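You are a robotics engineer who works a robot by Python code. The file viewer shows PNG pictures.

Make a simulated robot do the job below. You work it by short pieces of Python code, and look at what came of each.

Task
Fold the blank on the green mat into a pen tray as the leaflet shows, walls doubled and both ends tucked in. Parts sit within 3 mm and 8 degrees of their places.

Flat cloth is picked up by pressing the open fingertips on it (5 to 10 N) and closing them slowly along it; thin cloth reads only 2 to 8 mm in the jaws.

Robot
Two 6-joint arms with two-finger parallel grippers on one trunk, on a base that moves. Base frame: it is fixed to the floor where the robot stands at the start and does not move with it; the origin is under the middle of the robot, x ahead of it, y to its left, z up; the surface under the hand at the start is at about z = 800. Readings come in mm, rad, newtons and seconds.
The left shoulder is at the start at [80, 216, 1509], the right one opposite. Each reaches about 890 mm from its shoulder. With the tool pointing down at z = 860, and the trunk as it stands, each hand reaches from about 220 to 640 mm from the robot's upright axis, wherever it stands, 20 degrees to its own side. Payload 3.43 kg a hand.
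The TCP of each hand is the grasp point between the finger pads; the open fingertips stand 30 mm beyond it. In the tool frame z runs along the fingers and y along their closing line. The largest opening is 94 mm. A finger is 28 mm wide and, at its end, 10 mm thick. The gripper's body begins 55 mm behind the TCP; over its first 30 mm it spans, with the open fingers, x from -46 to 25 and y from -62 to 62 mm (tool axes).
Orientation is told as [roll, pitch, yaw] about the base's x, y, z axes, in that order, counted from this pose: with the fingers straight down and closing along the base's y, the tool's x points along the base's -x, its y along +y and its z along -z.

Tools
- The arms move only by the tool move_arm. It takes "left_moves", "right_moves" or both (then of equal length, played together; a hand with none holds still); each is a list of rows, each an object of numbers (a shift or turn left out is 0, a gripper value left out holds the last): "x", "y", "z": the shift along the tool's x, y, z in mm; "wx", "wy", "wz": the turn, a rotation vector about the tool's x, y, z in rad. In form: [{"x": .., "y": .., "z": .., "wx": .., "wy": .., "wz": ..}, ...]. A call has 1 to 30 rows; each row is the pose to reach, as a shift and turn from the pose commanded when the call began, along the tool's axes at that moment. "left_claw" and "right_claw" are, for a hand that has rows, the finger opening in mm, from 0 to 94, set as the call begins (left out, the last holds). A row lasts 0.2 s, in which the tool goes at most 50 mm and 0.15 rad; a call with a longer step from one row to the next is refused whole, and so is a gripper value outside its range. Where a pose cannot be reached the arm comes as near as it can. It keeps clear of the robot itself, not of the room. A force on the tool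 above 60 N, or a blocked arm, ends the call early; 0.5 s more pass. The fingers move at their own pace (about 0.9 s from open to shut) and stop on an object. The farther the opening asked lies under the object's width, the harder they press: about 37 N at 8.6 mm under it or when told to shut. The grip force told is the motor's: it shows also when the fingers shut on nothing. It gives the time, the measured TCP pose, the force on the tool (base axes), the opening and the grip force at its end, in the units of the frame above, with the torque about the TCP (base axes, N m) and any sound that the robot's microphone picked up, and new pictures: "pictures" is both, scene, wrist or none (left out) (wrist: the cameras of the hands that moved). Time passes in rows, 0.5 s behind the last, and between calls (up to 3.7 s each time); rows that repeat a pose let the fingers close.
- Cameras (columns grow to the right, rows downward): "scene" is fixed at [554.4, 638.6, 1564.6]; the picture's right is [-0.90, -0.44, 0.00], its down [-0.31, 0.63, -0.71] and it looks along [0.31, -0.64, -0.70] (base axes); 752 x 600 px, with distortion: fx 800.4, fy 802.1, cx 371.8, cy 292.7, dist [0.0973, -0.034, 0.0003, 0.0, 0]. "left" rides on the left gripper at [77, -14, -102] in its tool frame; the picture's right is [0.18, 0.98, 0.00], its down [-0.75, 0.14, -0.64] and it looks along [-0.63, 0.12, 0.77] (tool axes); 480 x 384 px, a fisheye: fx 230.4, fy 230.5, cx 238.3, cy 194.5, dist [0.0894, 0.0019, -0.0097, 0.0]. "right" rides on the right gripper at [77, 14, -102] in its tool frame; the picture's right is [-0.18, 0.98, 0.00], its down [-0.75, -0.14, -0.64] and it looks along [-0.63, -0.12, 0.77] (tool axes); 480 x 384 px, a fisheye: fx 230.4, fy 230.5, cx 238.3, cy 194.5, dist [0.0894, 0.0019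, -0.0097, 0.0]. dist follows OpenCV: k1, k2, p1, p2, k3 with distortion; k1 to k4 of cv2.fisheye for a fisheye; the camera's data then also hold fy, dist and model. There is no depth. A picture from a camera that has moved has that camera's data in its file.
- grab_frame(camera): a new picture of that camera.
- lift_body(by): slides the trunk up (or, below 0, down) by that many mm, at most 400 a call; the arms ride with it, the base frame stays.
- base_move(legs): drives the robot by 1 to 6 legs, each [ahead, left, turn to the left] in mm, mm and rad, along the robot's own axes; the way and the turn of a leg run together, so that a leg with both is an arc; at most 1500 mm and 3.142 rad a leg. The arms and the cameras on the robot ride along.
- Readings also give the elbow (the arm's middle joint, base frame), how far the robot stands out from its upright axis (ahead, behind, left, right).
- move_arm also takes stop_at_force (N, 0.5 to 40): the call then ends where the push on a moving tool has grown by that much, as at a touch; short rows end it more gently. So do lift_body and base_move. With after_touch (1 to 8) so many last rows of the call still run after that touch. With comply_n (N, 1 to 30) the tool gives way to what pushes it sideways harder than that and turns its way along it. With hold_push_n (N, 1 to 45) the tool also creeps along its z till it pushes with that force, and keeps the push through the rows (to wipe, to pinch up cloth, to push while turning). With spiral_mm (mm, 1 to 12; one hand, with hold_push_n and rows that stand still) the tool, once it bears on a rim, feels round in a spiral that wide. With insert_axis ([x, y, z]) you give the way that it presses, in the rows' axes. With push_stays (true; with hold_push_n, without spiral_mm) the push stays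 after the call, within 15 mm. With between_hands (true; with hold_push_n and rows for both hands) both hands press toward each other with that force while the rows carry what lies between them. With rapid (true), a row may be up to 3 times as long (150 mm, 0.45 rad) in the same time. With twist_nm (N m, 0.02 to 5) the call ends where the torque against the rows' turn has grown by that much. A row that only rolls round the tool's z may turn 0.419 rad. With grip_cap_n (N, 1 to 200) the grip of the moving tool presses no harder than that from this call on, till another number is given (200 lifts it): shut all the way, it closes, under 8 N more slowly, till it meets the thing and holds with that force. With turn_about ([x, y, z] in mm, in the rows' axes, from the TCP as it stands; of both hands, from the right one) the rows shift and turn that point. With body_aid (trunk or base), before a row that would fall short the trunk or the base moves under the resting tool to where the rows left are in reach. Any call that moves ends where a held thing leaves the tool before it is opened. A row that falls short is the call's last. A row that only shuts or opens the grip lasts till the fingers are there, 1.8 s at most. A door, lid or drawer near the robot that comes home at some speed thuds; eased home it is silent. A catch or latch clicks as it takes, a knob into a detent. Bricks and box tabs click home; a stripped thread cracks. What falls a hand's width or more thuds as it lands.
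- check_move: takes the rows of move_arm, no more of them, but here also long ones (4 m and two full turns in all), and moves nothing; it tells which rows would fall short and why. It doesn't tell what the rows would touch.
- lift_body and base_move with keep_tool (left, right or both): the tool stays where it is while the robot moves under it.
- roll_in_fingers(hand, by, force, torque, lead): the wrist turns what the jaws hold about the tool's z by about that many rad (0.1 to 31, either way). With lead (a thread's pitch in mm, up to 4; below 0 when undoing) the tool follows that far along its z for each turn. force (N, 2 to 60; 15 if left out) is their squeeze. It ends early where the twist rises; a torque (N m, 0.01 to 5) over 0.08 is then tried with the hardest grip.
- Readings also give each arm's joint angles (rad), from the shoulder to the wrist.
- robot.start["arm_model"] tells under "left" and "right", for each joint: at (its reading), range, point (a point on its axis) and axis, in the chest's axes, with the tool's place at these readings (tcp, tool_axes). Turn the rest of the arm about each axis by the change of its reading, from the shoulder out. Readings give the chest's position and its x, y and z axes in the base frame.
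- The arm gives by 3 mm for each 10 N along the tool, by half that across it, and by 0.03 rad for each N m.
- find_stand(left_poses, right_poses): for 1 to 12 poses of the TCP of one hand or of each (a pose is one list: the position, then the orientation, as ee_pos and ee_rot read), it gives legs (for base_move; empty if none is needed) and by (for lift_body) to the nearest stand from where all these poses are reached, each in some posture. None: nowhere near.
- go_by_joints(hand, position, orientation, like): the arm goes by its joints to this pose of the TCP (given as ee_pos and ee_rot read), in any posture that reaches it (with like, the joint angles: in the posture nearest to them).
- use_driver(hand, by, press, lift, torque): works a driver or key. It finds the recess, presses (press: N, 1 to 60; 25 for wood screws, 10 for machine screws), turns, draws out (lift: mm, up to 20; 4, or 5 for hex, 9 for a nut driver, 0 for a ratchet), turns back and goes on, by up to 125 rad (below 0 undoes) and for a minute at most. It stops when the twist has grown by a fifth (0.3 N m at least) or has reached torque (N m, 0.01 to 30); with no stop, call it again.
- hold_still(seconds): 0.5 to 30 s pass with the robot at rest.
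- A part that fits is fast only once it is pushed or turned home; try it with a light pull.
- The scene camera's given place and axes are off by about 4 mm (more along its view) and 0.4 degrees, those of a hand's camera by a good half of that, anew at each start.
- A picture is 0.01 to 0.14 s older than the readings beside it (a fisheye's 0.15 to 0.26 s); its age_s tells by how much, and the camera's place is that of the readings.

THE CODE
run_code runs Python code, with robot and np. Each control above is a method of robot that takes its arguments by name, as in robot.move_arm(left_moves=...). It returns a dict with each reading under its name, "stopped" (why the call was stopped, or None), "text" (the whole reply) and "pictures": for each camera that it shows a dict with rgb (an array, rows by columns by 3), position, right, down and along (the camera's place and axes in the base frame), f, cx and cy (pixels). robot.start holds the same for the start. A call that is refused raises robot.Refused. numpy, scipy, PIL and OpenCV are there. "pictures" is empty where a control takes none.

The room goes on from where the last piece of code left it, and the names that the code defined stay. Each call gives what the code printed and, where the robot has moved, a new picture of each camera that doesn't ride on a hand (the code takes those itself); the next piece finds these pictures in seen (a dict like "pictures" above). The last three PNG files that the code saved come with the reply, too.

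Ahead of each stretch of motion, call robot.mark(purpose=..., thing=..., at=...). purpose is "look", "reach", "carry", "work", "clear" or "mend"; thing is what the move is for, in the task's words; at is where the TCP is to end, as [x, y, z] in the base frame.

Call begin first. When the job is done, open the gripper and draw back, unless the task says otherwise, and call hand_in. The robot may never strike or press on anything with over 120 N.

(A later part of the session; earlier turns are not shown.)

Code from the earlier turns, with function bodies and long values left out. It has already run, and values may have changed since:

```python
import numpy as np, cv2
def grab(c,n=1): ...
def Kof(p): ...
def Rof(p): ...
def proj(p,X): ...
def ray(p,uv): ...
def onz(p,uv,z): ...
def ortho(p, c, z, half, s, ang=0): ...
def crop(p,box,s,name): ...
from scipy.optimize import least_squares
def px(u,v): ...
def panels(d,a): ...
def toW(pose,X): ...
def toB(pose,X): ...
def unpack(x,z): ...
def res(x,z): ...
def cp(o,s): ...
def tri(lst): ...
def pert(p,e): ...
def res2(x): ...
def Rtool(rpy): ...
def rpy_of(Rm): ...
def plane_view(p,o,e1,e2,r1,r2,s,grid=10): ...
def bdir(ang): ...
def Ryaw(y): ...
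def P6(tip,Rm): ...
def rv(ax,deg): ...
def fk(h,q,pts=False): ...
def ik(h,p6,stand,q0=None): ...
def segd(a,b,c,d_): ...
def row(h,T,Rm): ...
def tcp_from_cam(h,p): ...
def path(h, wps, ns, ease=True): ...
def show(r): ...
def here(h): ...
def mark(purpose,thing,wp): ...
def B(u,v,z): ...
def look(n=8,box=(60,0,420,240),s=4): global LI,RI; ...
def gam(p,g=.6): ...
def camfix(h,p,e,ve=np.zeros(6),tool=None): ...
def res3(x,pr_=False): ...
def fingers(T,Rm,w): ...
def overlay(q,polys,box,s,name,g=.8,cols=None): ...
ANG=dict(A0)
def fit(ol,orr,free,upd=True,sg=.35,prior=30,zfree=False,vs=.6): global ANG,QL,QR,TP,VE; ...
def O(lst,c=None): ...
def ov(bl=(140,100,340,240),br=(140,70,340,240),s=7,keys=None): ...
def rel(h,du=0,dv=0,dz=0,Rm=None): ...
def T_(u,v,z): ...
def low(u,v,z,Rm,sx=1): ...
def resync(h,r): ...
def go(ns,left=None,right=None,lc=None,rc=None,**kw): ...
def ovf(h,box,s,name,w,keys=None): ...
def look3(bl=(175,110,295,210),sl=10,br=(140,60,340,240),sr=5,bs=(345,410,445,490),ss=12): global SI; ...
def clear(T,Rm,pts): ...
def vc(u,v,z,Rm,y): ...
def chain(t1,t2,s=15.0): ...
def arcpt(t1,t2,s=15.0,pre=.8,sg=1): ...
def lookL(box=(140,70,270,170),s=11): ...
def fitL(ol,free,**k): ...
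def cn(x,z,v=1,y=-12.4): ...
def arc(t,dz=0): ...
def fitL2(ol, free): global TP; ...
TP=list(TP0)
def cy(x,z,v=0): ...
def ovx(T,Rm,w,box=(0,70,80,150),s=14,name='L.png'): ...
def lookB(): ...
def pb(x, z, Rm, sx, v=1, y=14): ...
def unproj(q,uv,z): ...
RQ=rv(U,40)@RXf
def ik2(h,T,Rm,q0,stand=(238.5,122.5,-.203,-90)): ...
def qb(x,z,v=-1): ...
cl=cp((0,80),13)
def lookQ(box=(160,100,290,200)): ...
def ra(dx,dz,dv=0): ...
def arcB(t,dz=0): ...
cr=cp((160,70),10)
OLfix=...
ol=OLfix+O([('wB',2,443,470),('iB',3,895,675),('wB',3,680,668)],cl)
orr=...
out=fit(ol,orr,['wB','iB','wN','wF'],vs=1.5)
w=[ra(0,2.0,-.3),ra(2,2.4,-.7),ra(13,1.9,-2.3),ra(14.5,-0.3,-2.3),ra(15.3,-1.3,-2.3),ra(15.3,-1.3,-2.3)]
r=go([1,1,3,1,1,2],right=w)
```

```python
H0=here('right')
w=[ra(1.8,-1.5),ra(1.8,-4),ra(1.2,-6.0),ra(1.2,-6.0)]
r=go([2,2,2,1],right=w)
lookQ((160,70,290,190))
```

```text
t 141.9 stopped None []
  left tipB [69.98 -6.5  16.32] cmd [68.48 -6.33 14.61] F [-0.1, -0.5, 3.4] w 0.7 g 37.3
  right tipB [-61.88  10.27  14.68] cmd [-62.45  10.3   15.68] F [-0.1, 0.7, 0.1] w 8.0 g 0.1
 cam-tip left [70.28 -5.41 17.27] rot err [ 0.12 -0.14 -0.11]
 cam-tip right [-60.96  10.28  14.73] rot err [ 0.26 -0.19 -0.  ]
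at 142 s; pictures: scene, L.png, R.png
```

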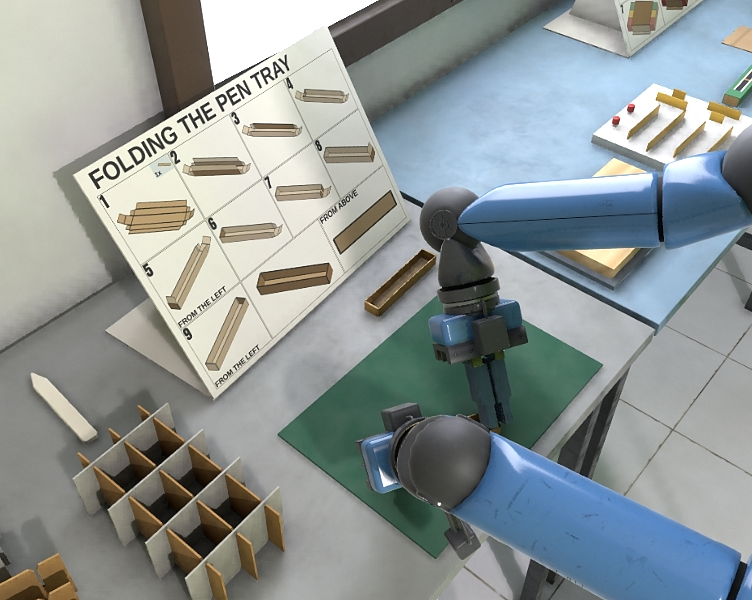

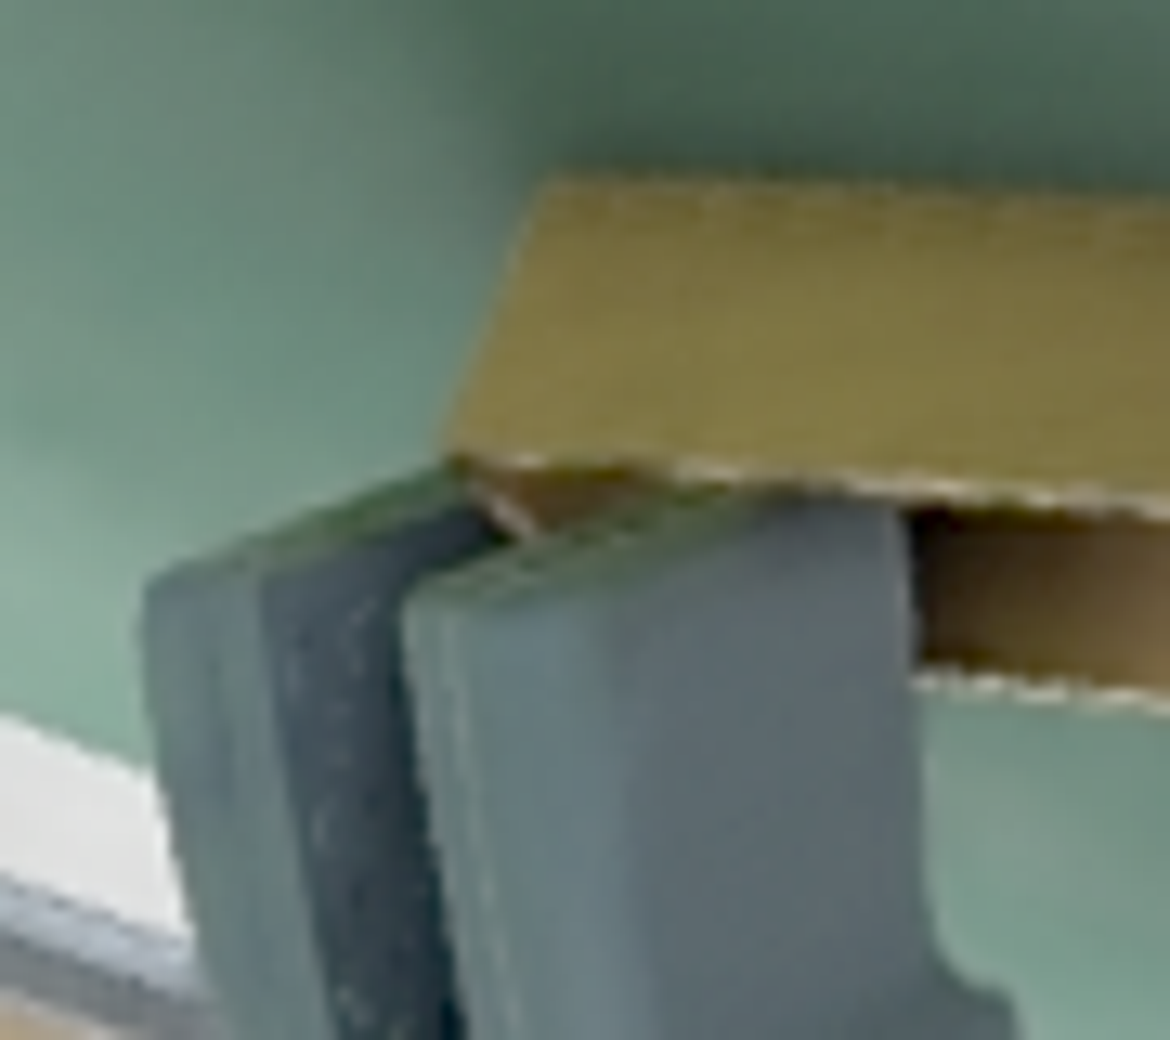

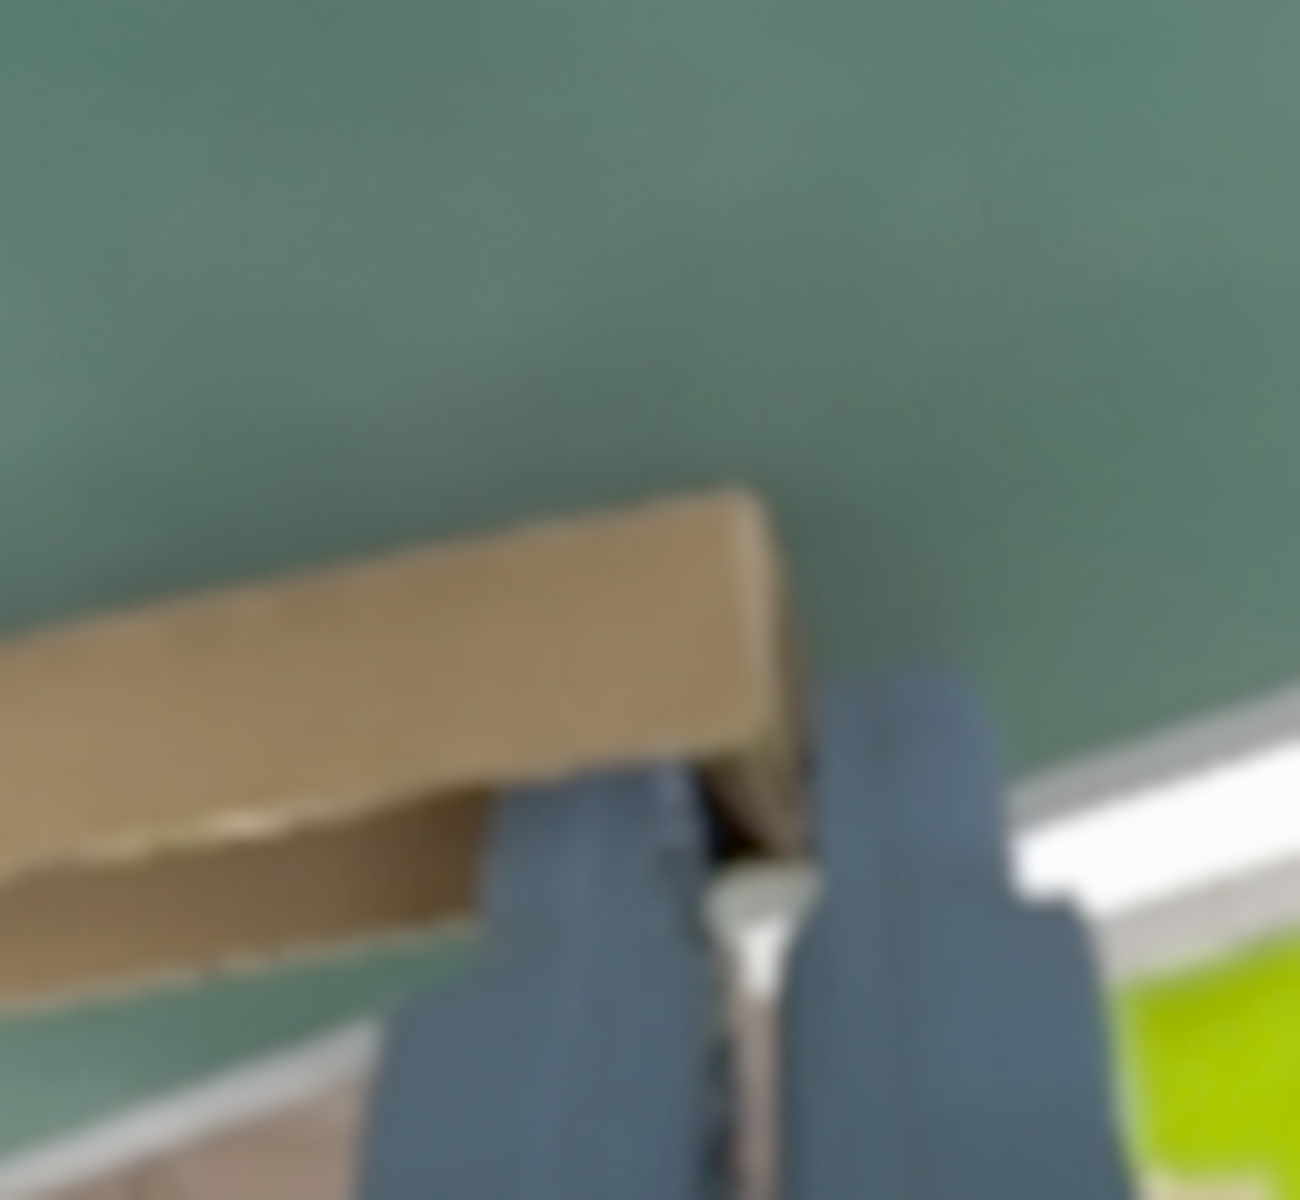

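```python
r=go([3,4],right=[rel('right',-1.8)]*2,rc=0,grip_cap_n=8)
print(r['text'])
lookQ((160,70,290,190))
```

```text
t 143.9 stopped None []
  left tipB [70.19 -4.95 15.42] cmd [68.48 -6.33 14.61] F [0.5, 0.6, 3.5] w 0.7 g 37.4
  right tipB [-64.13  10.62  15.38] cmd [-64.25  10.3   15.68] F [-0.6, -1.0, 1.1] w 1.7 g 6.1
t: 143.9
left_ee_pos: [753.8, 183.9, 842.7]
left_ee_rot: [0.0, -0.698, -0.756]
left_wrist_force: [0.5, 0.6, 3.5]
left_mean force: [0.81, 1.19, 3.07]
left_wrist_torque: [-0.03, -0.04, 0.05]
left_grip_width: 0.7
left_grasp_force: 37.4
left_joint angles: [0.063, -0.14, 0.0, 1.655, 0.468, -0.965, -0.775]
left_elbow: [346.0, 319.3, 1056.5]
right_ee_pos: [678.5, 70.1, 842.6]
right_ee_rot: [-0.002, -0.701, 2.383]
right_wrist_force: [-0.6, -1.0, 1.1]
right_mean force: [-0.46, -1.21, 0.69]
right_wrist_torque: [-0.07, 0.02, 0.03]
right_grip_width: 1.7
right_grasp_force: 6.1
right_joint angles: [-0.374, 0.532, 0.0, 0.749, 0.55, -1.723, -2.253]
right_elbow: [485.7, -70.0, 1124.6]
right joints allow a turn about the tool's z of: [5.236, -0.698]
trunk travel left (down, up): [-750.0, 90.0]
robot x, y, heading: [238.9, 123.7, -0.201]
stands out: [613.0, 369.0, 377.0, 383.0]
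chest position: [238.7, 122.9, 1419.6]
chest axes: [[0.9792, -0.2027, 0.0001], [0.2027, 0.9792, 0.0], [-0.0001, 0.0, 1.0]]
 cam-tip left [70.87 -5.43 17.33] rot err [ 0.01 -0.15 -0.05]
 cam-tip right [-62.58  10.66  15.43] rot err [ 0.13 -0.17  0.12]
at 144 s; pictures: scene, L.png, R.png
```

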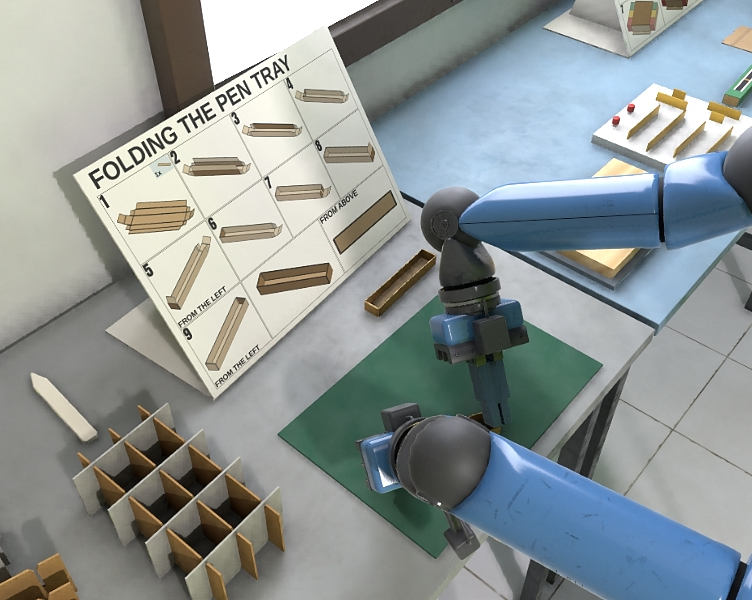

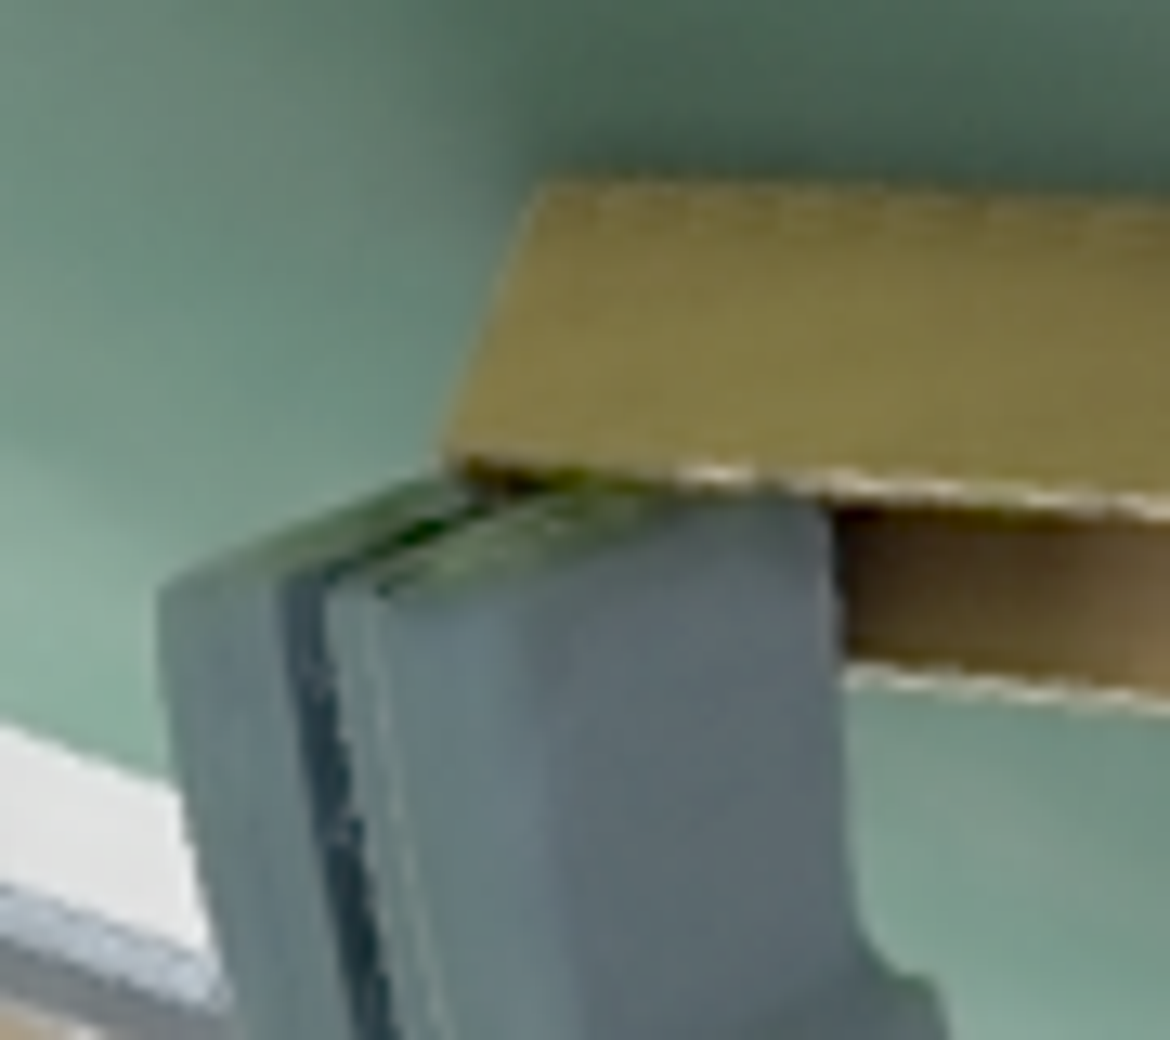

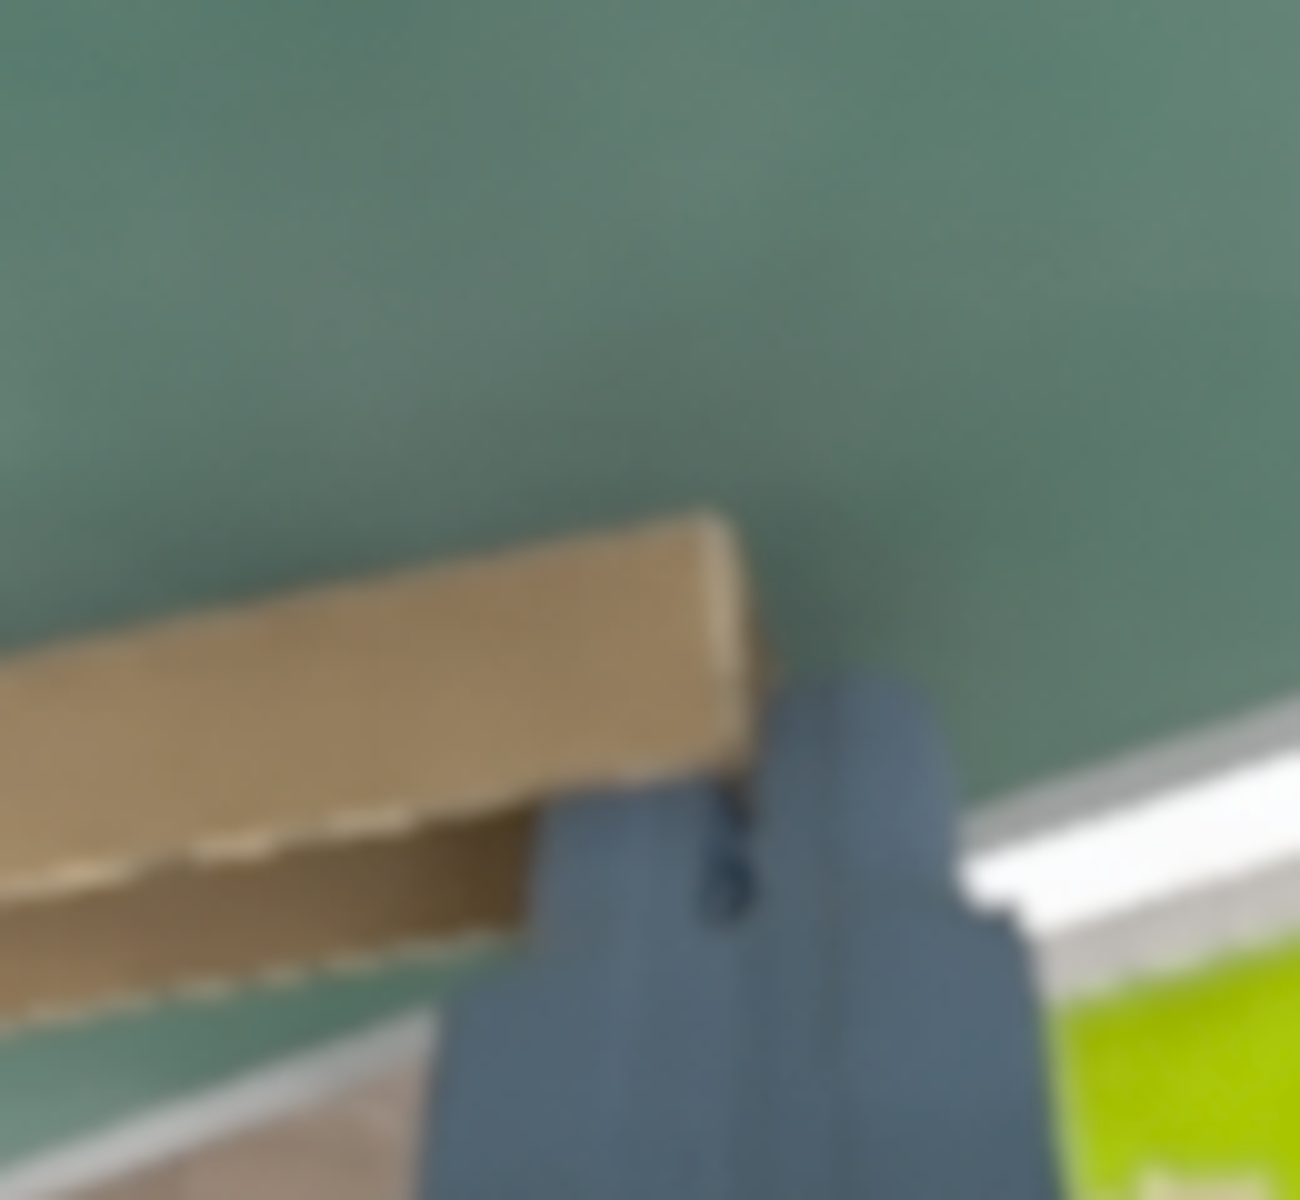

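```python
r=go([4],right=[here('right')],rc=0,grip_cap_n=25)
wl=rel('left',1,2,26)
mark('clear','pen tray',wl)
r=go([3,4,2],left=[rel('left',1,.5,1.5),wl,wl],lc=14)
look(); crop(gam(LI,.55),(130,30,290,160),8,'L.png'); crop(gam(RI,.6),(0,100,260,240),5,'R.png')
```

```text
t 145.3 stopped None []
  left tipB [70.12 -5.02 15.42] cmd [68.48 -6.33 14.61] F [0.7, 1.1, 3.4] w 0.7 g 37.1
  right tipB [-64.2   10.39  15.46] cmd [-64.25  10.3   15.68] F [0.1, -1.0, 0.3] w 1.1 g 22.6
t 147.7 stopped None []
  left tipB [71.5  -0.46 40.42] cmd [69.48 -4.33 40.61] F [-0.6, 0.2, -0.6] w 13.8 g 0.0
  right tipB [-64.09  10.29  15.4 ] cmd [-64.25  10.3   15.68] F [-0.8, 0.3, 1.0] w 1.1 g 22.5
 cam-tip left [70.94 -1.95 41.78] rot err [-0.05 -0.09 -0.12]
 cam-tip right [-62.65   9.85  17.42] rot err [ 0.02 -0.16 -0.05]
at 148 s; pictures: scene, L.png, R.png
```

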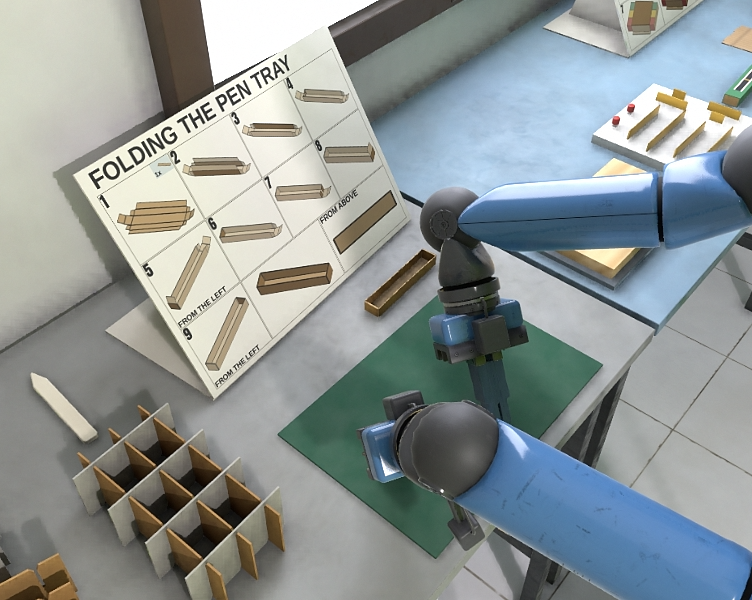

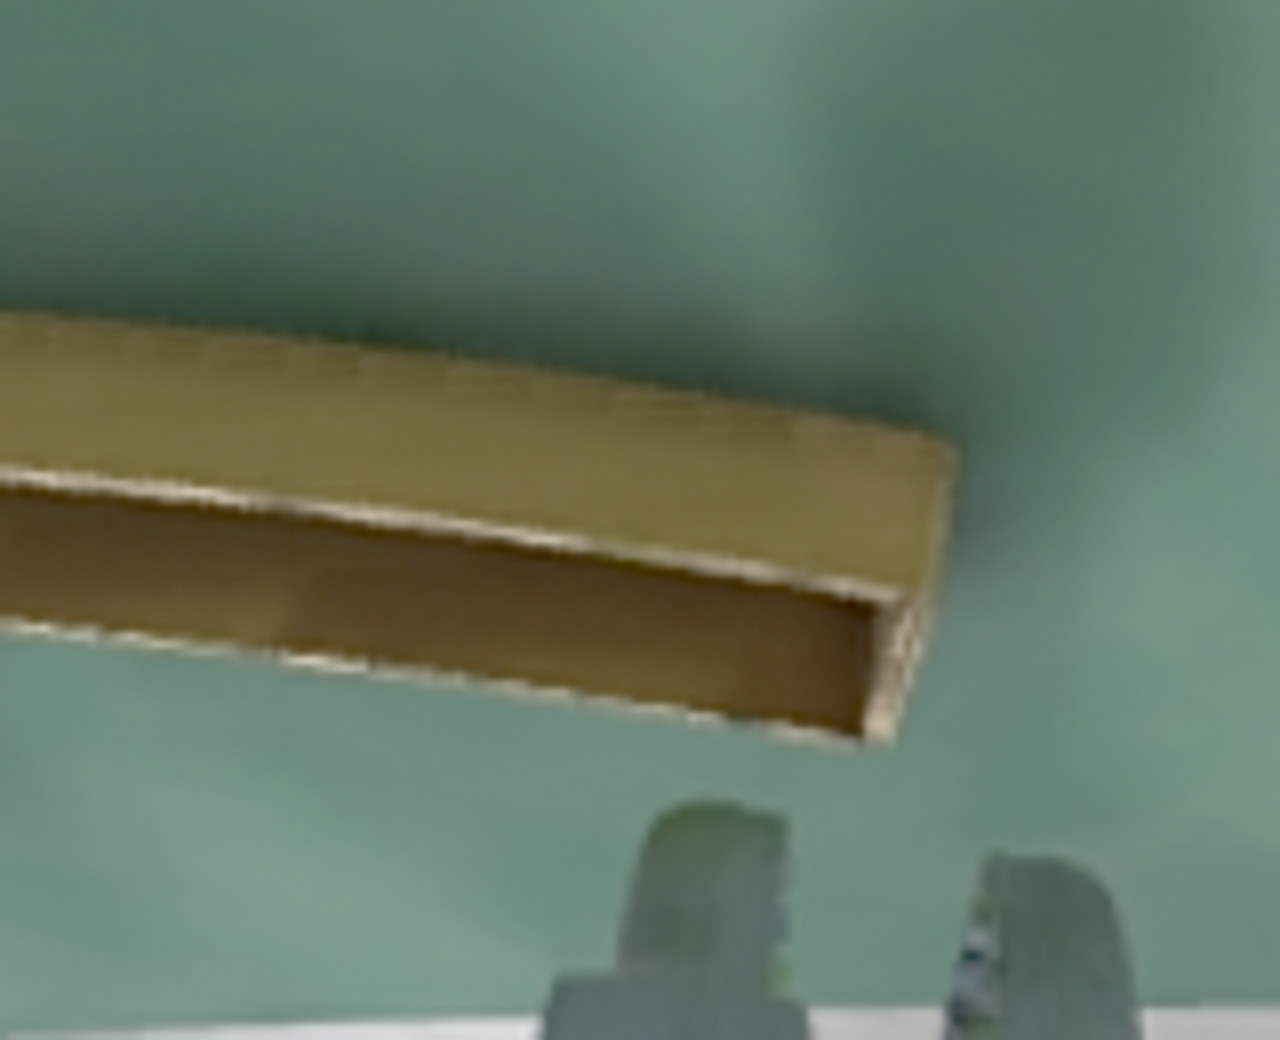

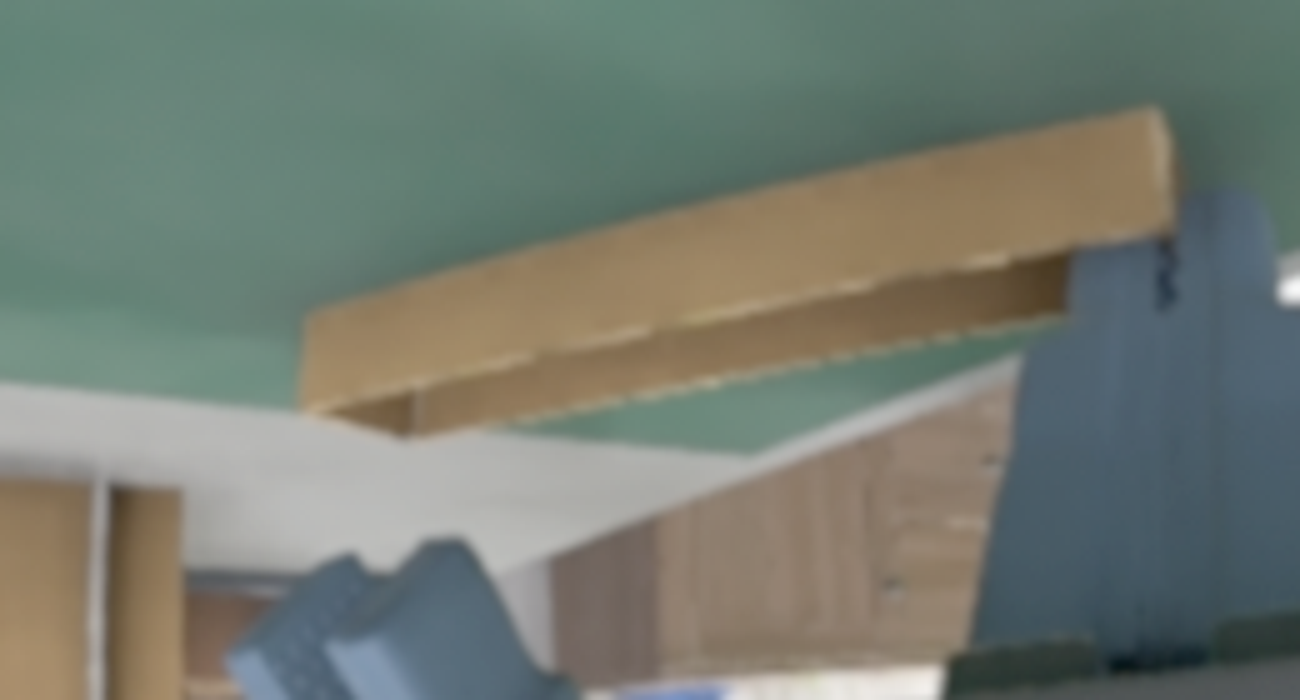

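```python
look(16); crop(gam(LI,.55),(220,75,265,130),22,'L.png'); crop(gam(RI,.7),(50,150,110,200),18,'R.png'); crop(gam(LI,.55),(0,30,270,140),5,'S.png')
```

```text
cam-tip left [70.94 -1.95 41.78] rot err [-0.05 -0.09 -0.12]
 cam-tip right [-62.65   9.85  17.42] rot err [ 0.02 -0.16 -0.05]
at 148 s; pictures: L.png, R.png, S.png
```

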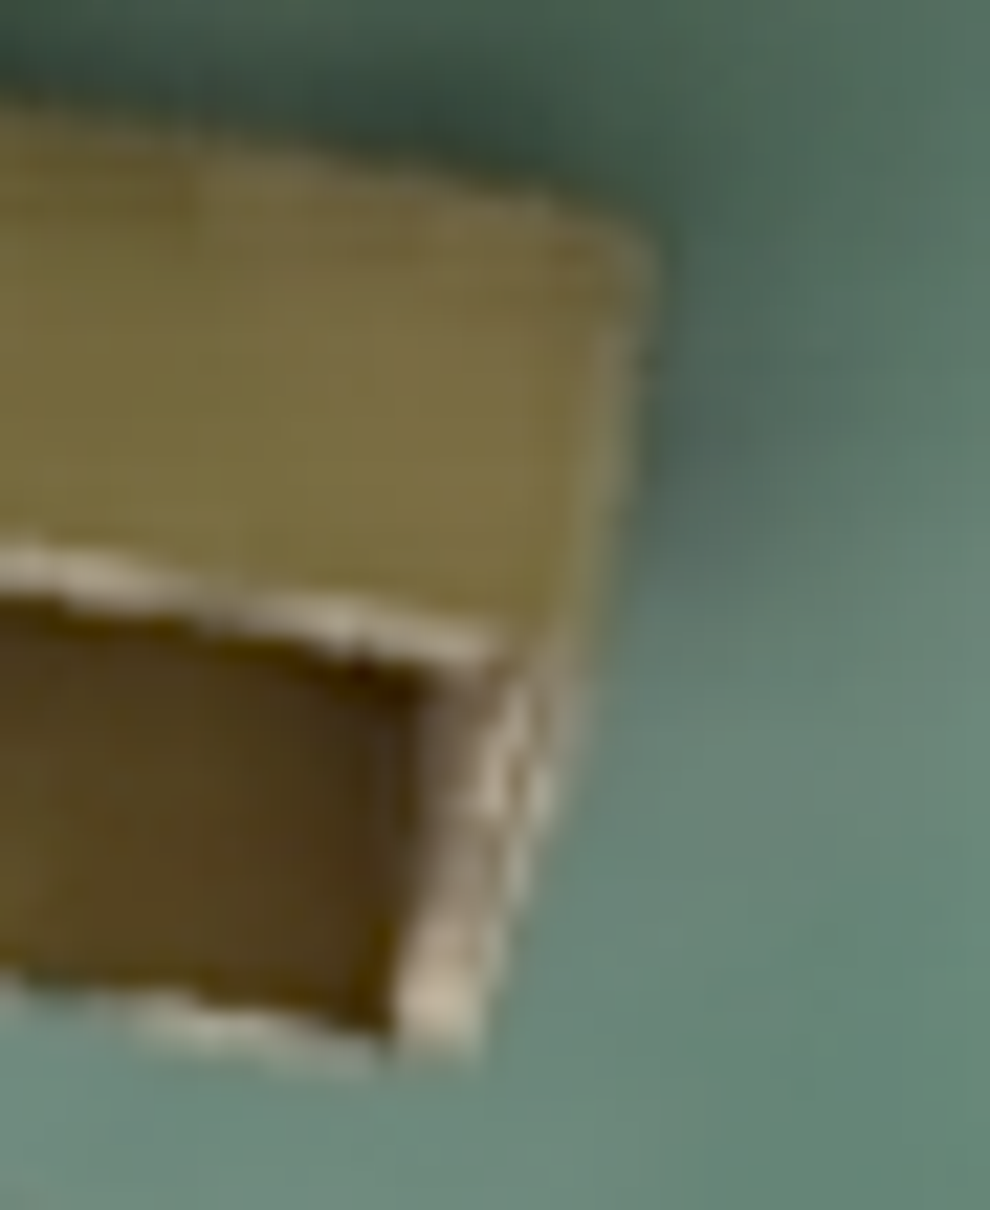

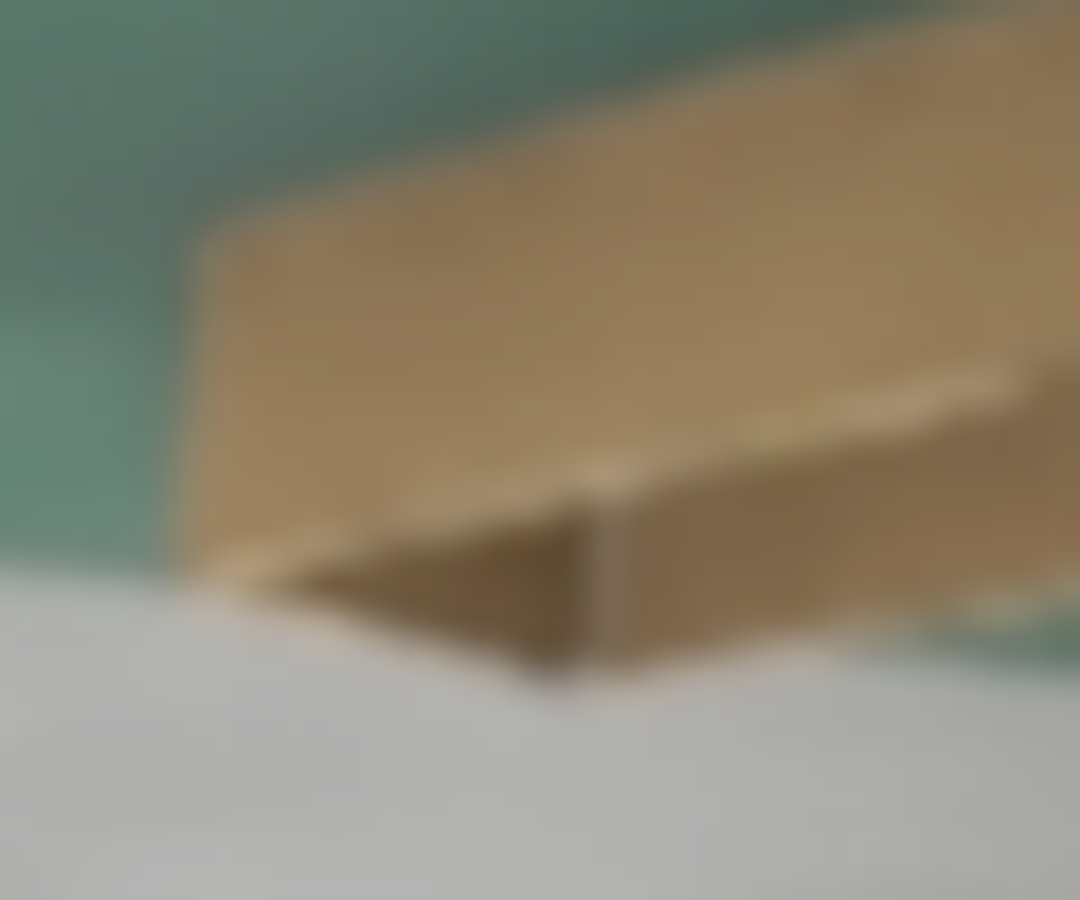

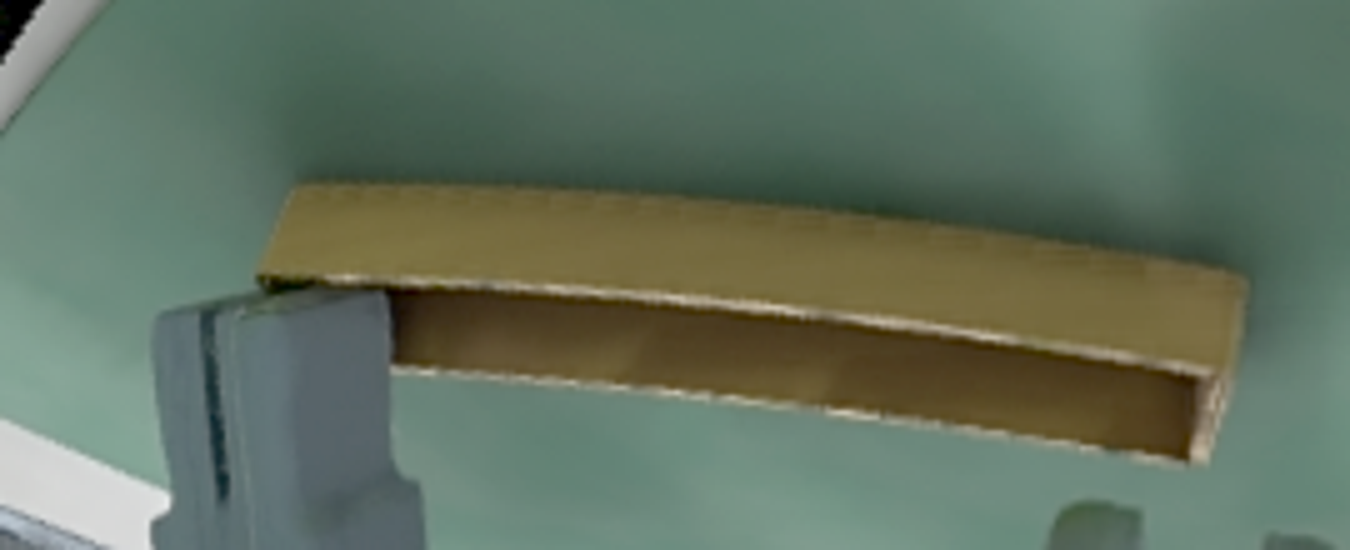

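```python
cz=cp((220,75),22); c5=cp((0,30),5); c18=cp((50,150),18); cr5=cp((0,100),5)
ol=O([('floor',3,645,225),('wA',2,572,668),('wA',3,465,1060)],cz)+O([('floor',2,296,183),('wN',2,258,274),('iN',(0,1),430,283),('iN',(0,1),790,312),('iN',(0,1),1100,355),('iF',(0,1),430,372),('iF',(0,1),850,412),('iF',(0,1),1160,456),('floor',(2,3),700,198),('floor',(2,3),1000,232)],c5)
orr=O([('floor',0,205,228),('wF',3,180,580),('wA',2,520,690)],c18)+O([('floor',1,1158,106),('wF',2,1168,230),('iF',(0,1),650,330),('iF',(0,1),980,262),('iN',(0,1),700,384),('iN',(0,1),1000,328)],cr5)
ANG.update(iB=np.radians(178),iA=np.radians(178),eNB=1.6,eFB=1.6)
out=fit(ol,orr,['wA','wN','wF'],vs=1.5)
def flapang(q,top,pts,sg):
    # angle from the vertical of the flap's side edge seen at the picture points
    def f(x):
        c=proj(q,toW(TP,np.array([[top[0]+x[1],top[1],top[2]],[top[0]+x[1]-sg*15*np.sin(x[0]),top[1],top[2]-15*np.cos(x[0])]])))
        t=c[1]-c[0]; t/=np.linalg.norm(t); return [(np.array(p)-c[0])@[-t[1],t[0]] for p in pts]
    s=least_squares(f,[0,0]); return np.degrees(s.x[0]),top[0]+s.x[1]
print(flapang(QL,(65,-10.65,15.5),[cz(398,1000),cz(410,850),cz(420,700)],1))
print(flapang(QR,(65,10.65,15.5),[c18(582,660),c18(593,510)],1),flapang(QR,(65,10.65,15.5),[c18(622,660),c18(637,510)],1))
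ovf('left',(220,75,265,130),22,'L.png',13.8); ovf('right',(50,150,110,200),18,'R.png',1.1)
```

```text
off right wA 2 [2.59 0.52]
tray [717.58 127.03 804.3 ] inB [3.97 1.78 0.  ] yaw 46.49 {'wA': (89.2, 1.2), 'wN': (90.9, 1.0), 'wF': (89.3, 1.1)}
  left tip in tray [66.09 -3.98 41.69] cmd [65.54 -5.78 40.61] dv [-0.19 -1.06 -0.09]
  right tip in tray [-65.77   8.32  15.93] cmd [-68.27   8.17  15.68] dv [ 0.18  1.06 -1.49]
(np.float64(3.1133083299838336), np.float64(64.61333101806548))
(np.float64(2.8798538428103377), np.float64(64.72884974723364)) (np.float64(5.074243421882751), np.float64(62.150380947983415))
left pad tip corners [[72.9, 6.8, 32.7], [73.1, -14.6, 50.7]] [[59.1, 6.7, 32.7], [59.3, -14.7, 50.7]]
right pad tip corners [[-66.3, -2.4, 6.9], [-66.4, 19.0, 25.0]] [[-65.2, -2.4, 6.9], [-65.3, 19.0, 25.0]]
at 148 s; pictures: L.png, R.png
```

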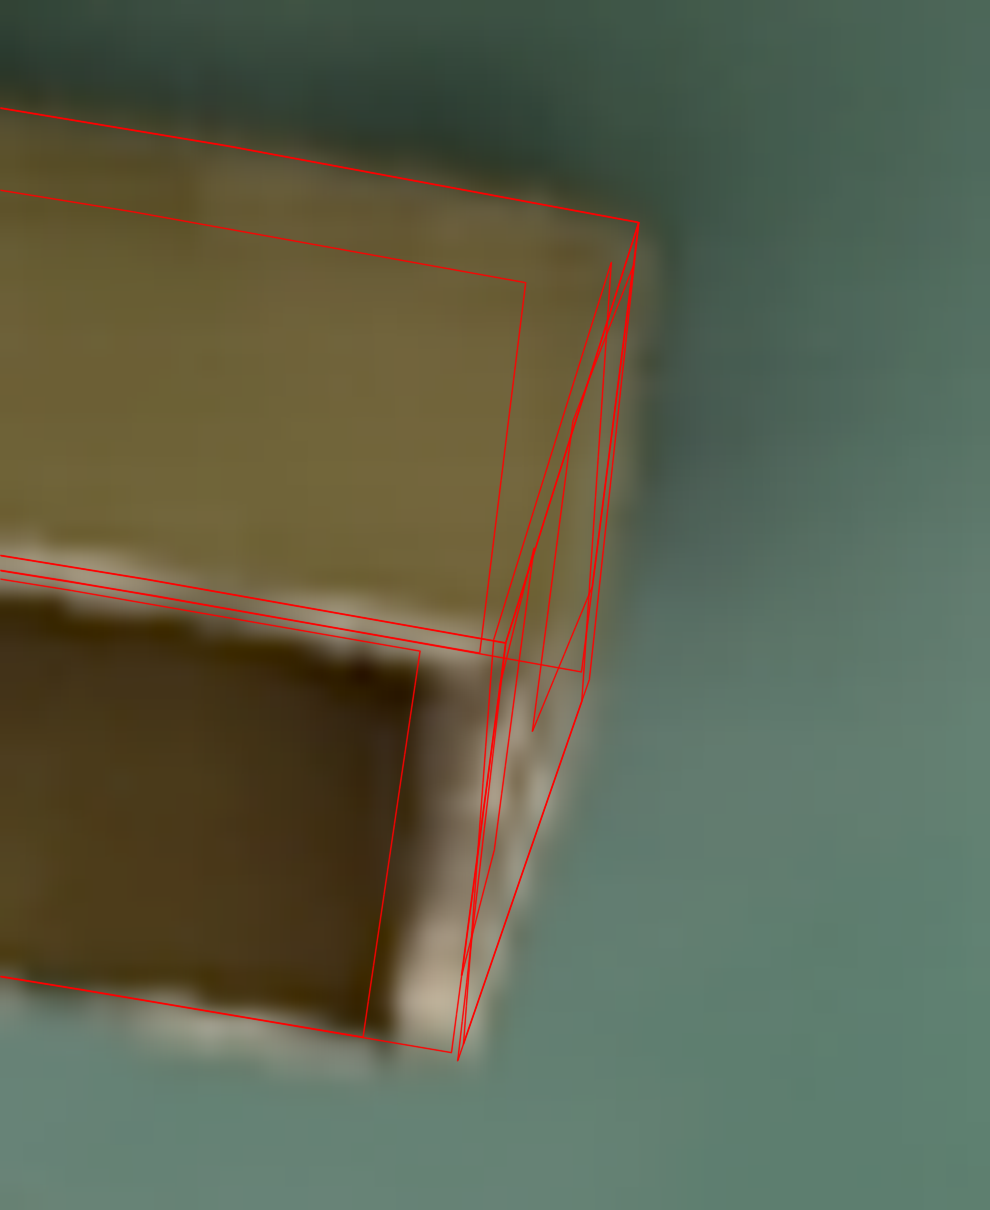

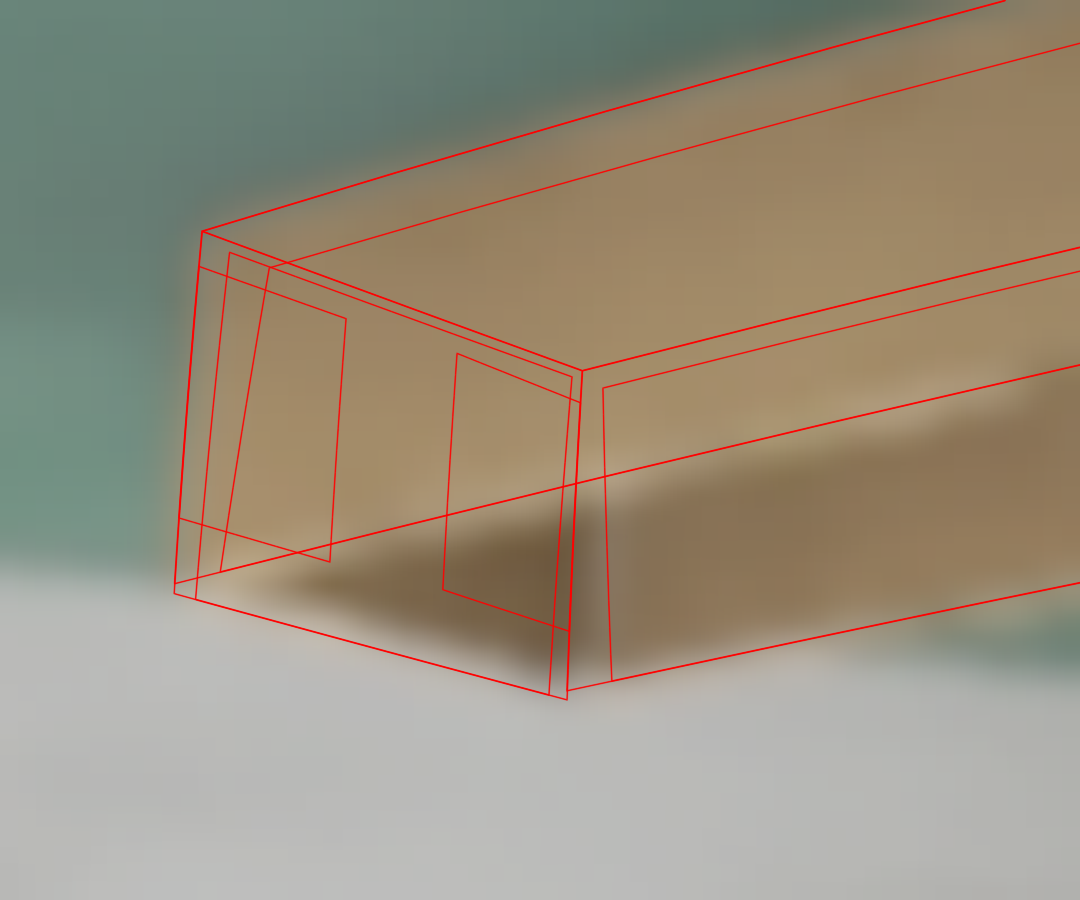

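```python
wr=rel('right',1,-2,26)
mark('clear','pen tray',wr)
r=go([3,4,2],right=[rel('right',.5,0,.5),wr,wr],rc=14)
look(); crop(gam(LI,.55),(0,30,270,140),5,'L.png'); crop(gam(RI,.6),(0,60,270,200),5,'R.png')
```

```text
t 150.1 stopped None []
  left tipB [71.46 -0.6  40.42] cmd [69.48 -4.33 40.61] F [0.6, 0.5, -0.1] w 13.8 g 0.1
  right tipB [-61.48   8.37  42.  ] cmd [-63.25   8.3   41.68] F [-0.1, -1.0, -0.1] w 14.1 g 0.1
 cam-tip left [70.99 -2.19 41.75] rot err [-0.05 -0.11 -0.11]
 cam-tip right [-62.65   7.65  41.99] rot err [-0.06 -0.15 -0.01]
at 150 s; pictures: scene, L.png, R.png
```

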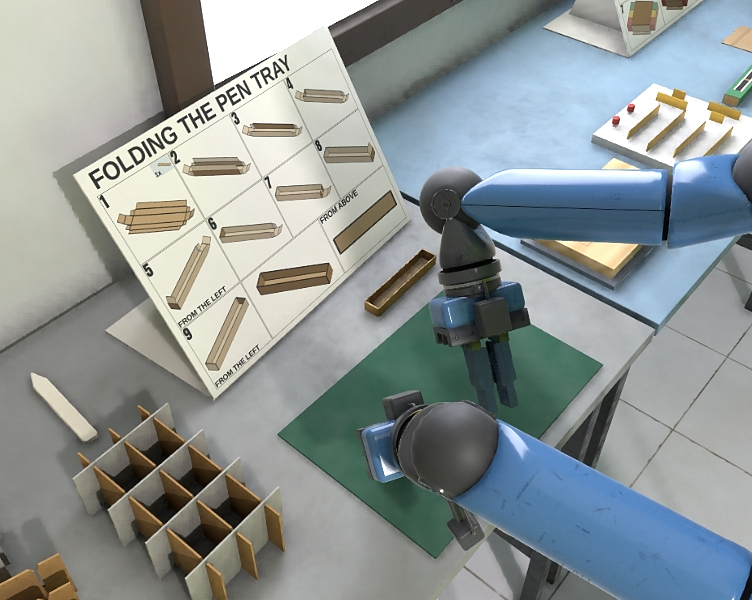

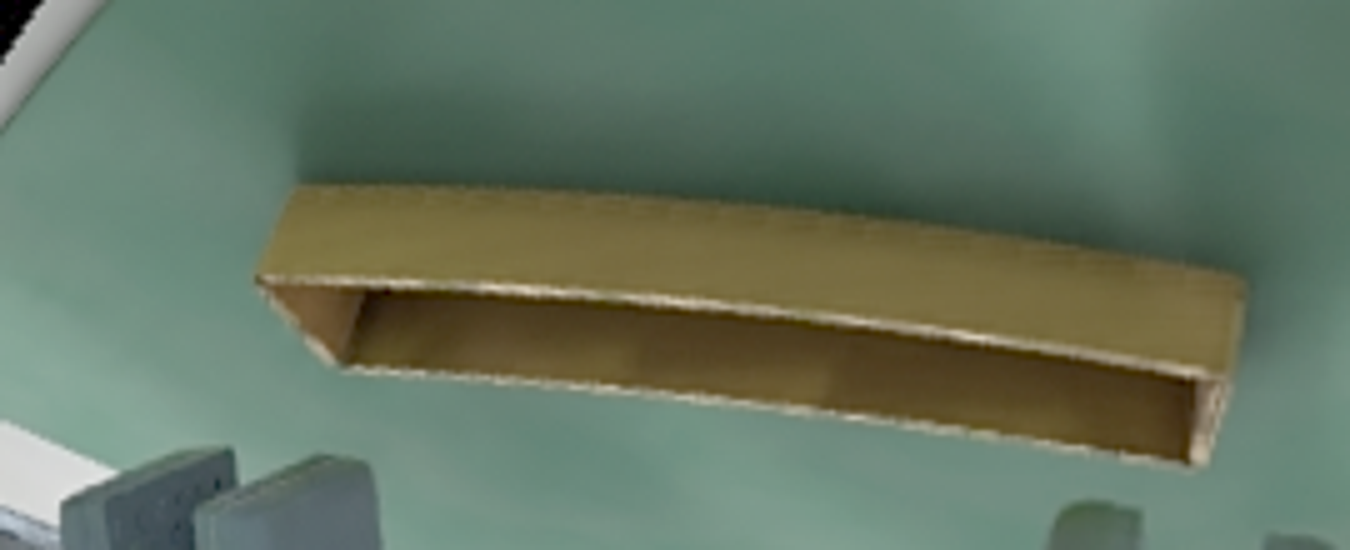

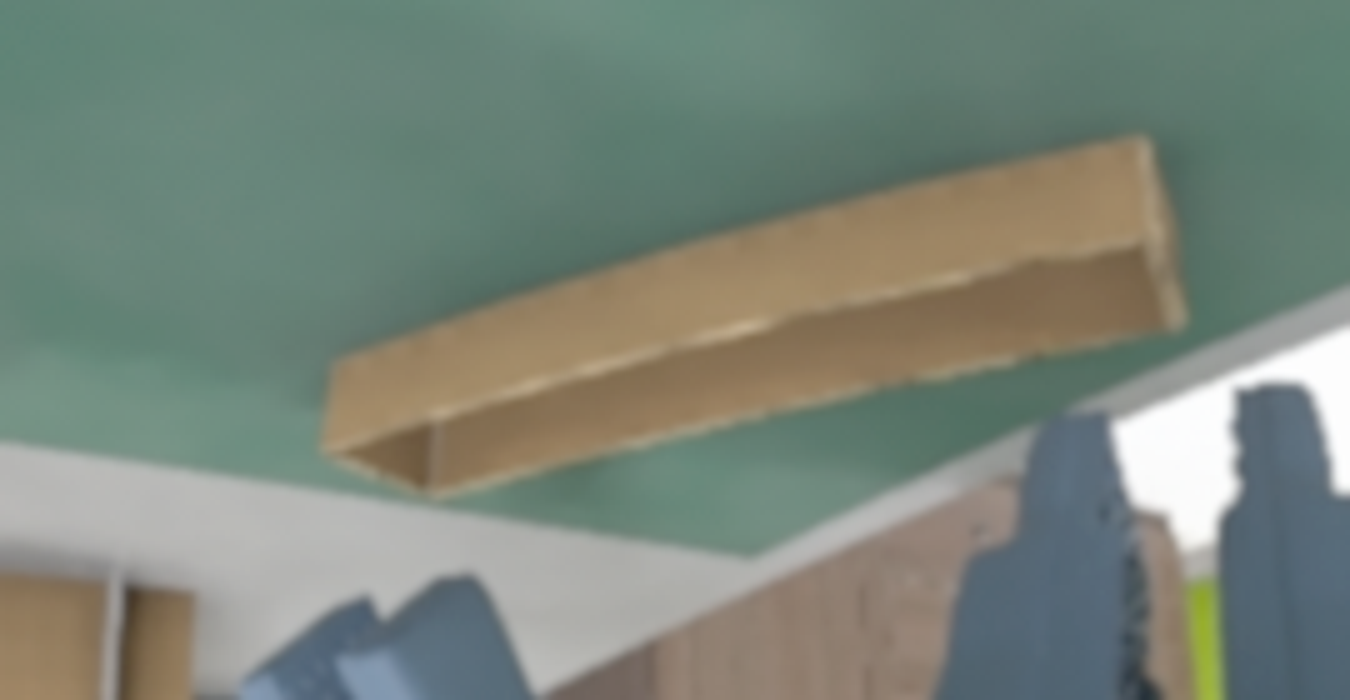

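```python
look(16); crop(gam(LI,.55),(42,58,102,112),18,'L.png'); crop(gam(RI,.7),(195,70,245,130),18,'R.png')
```

```text
cam-tip left [70.99 -2.19 41.75] rot err [-0.05 -0.11 -0.11]
 cam-tip right [-62.65   7.65  41.99] rot err [-0.06 -0.15 -0.01]
at 150 s; pictures: L.png, R.png
```

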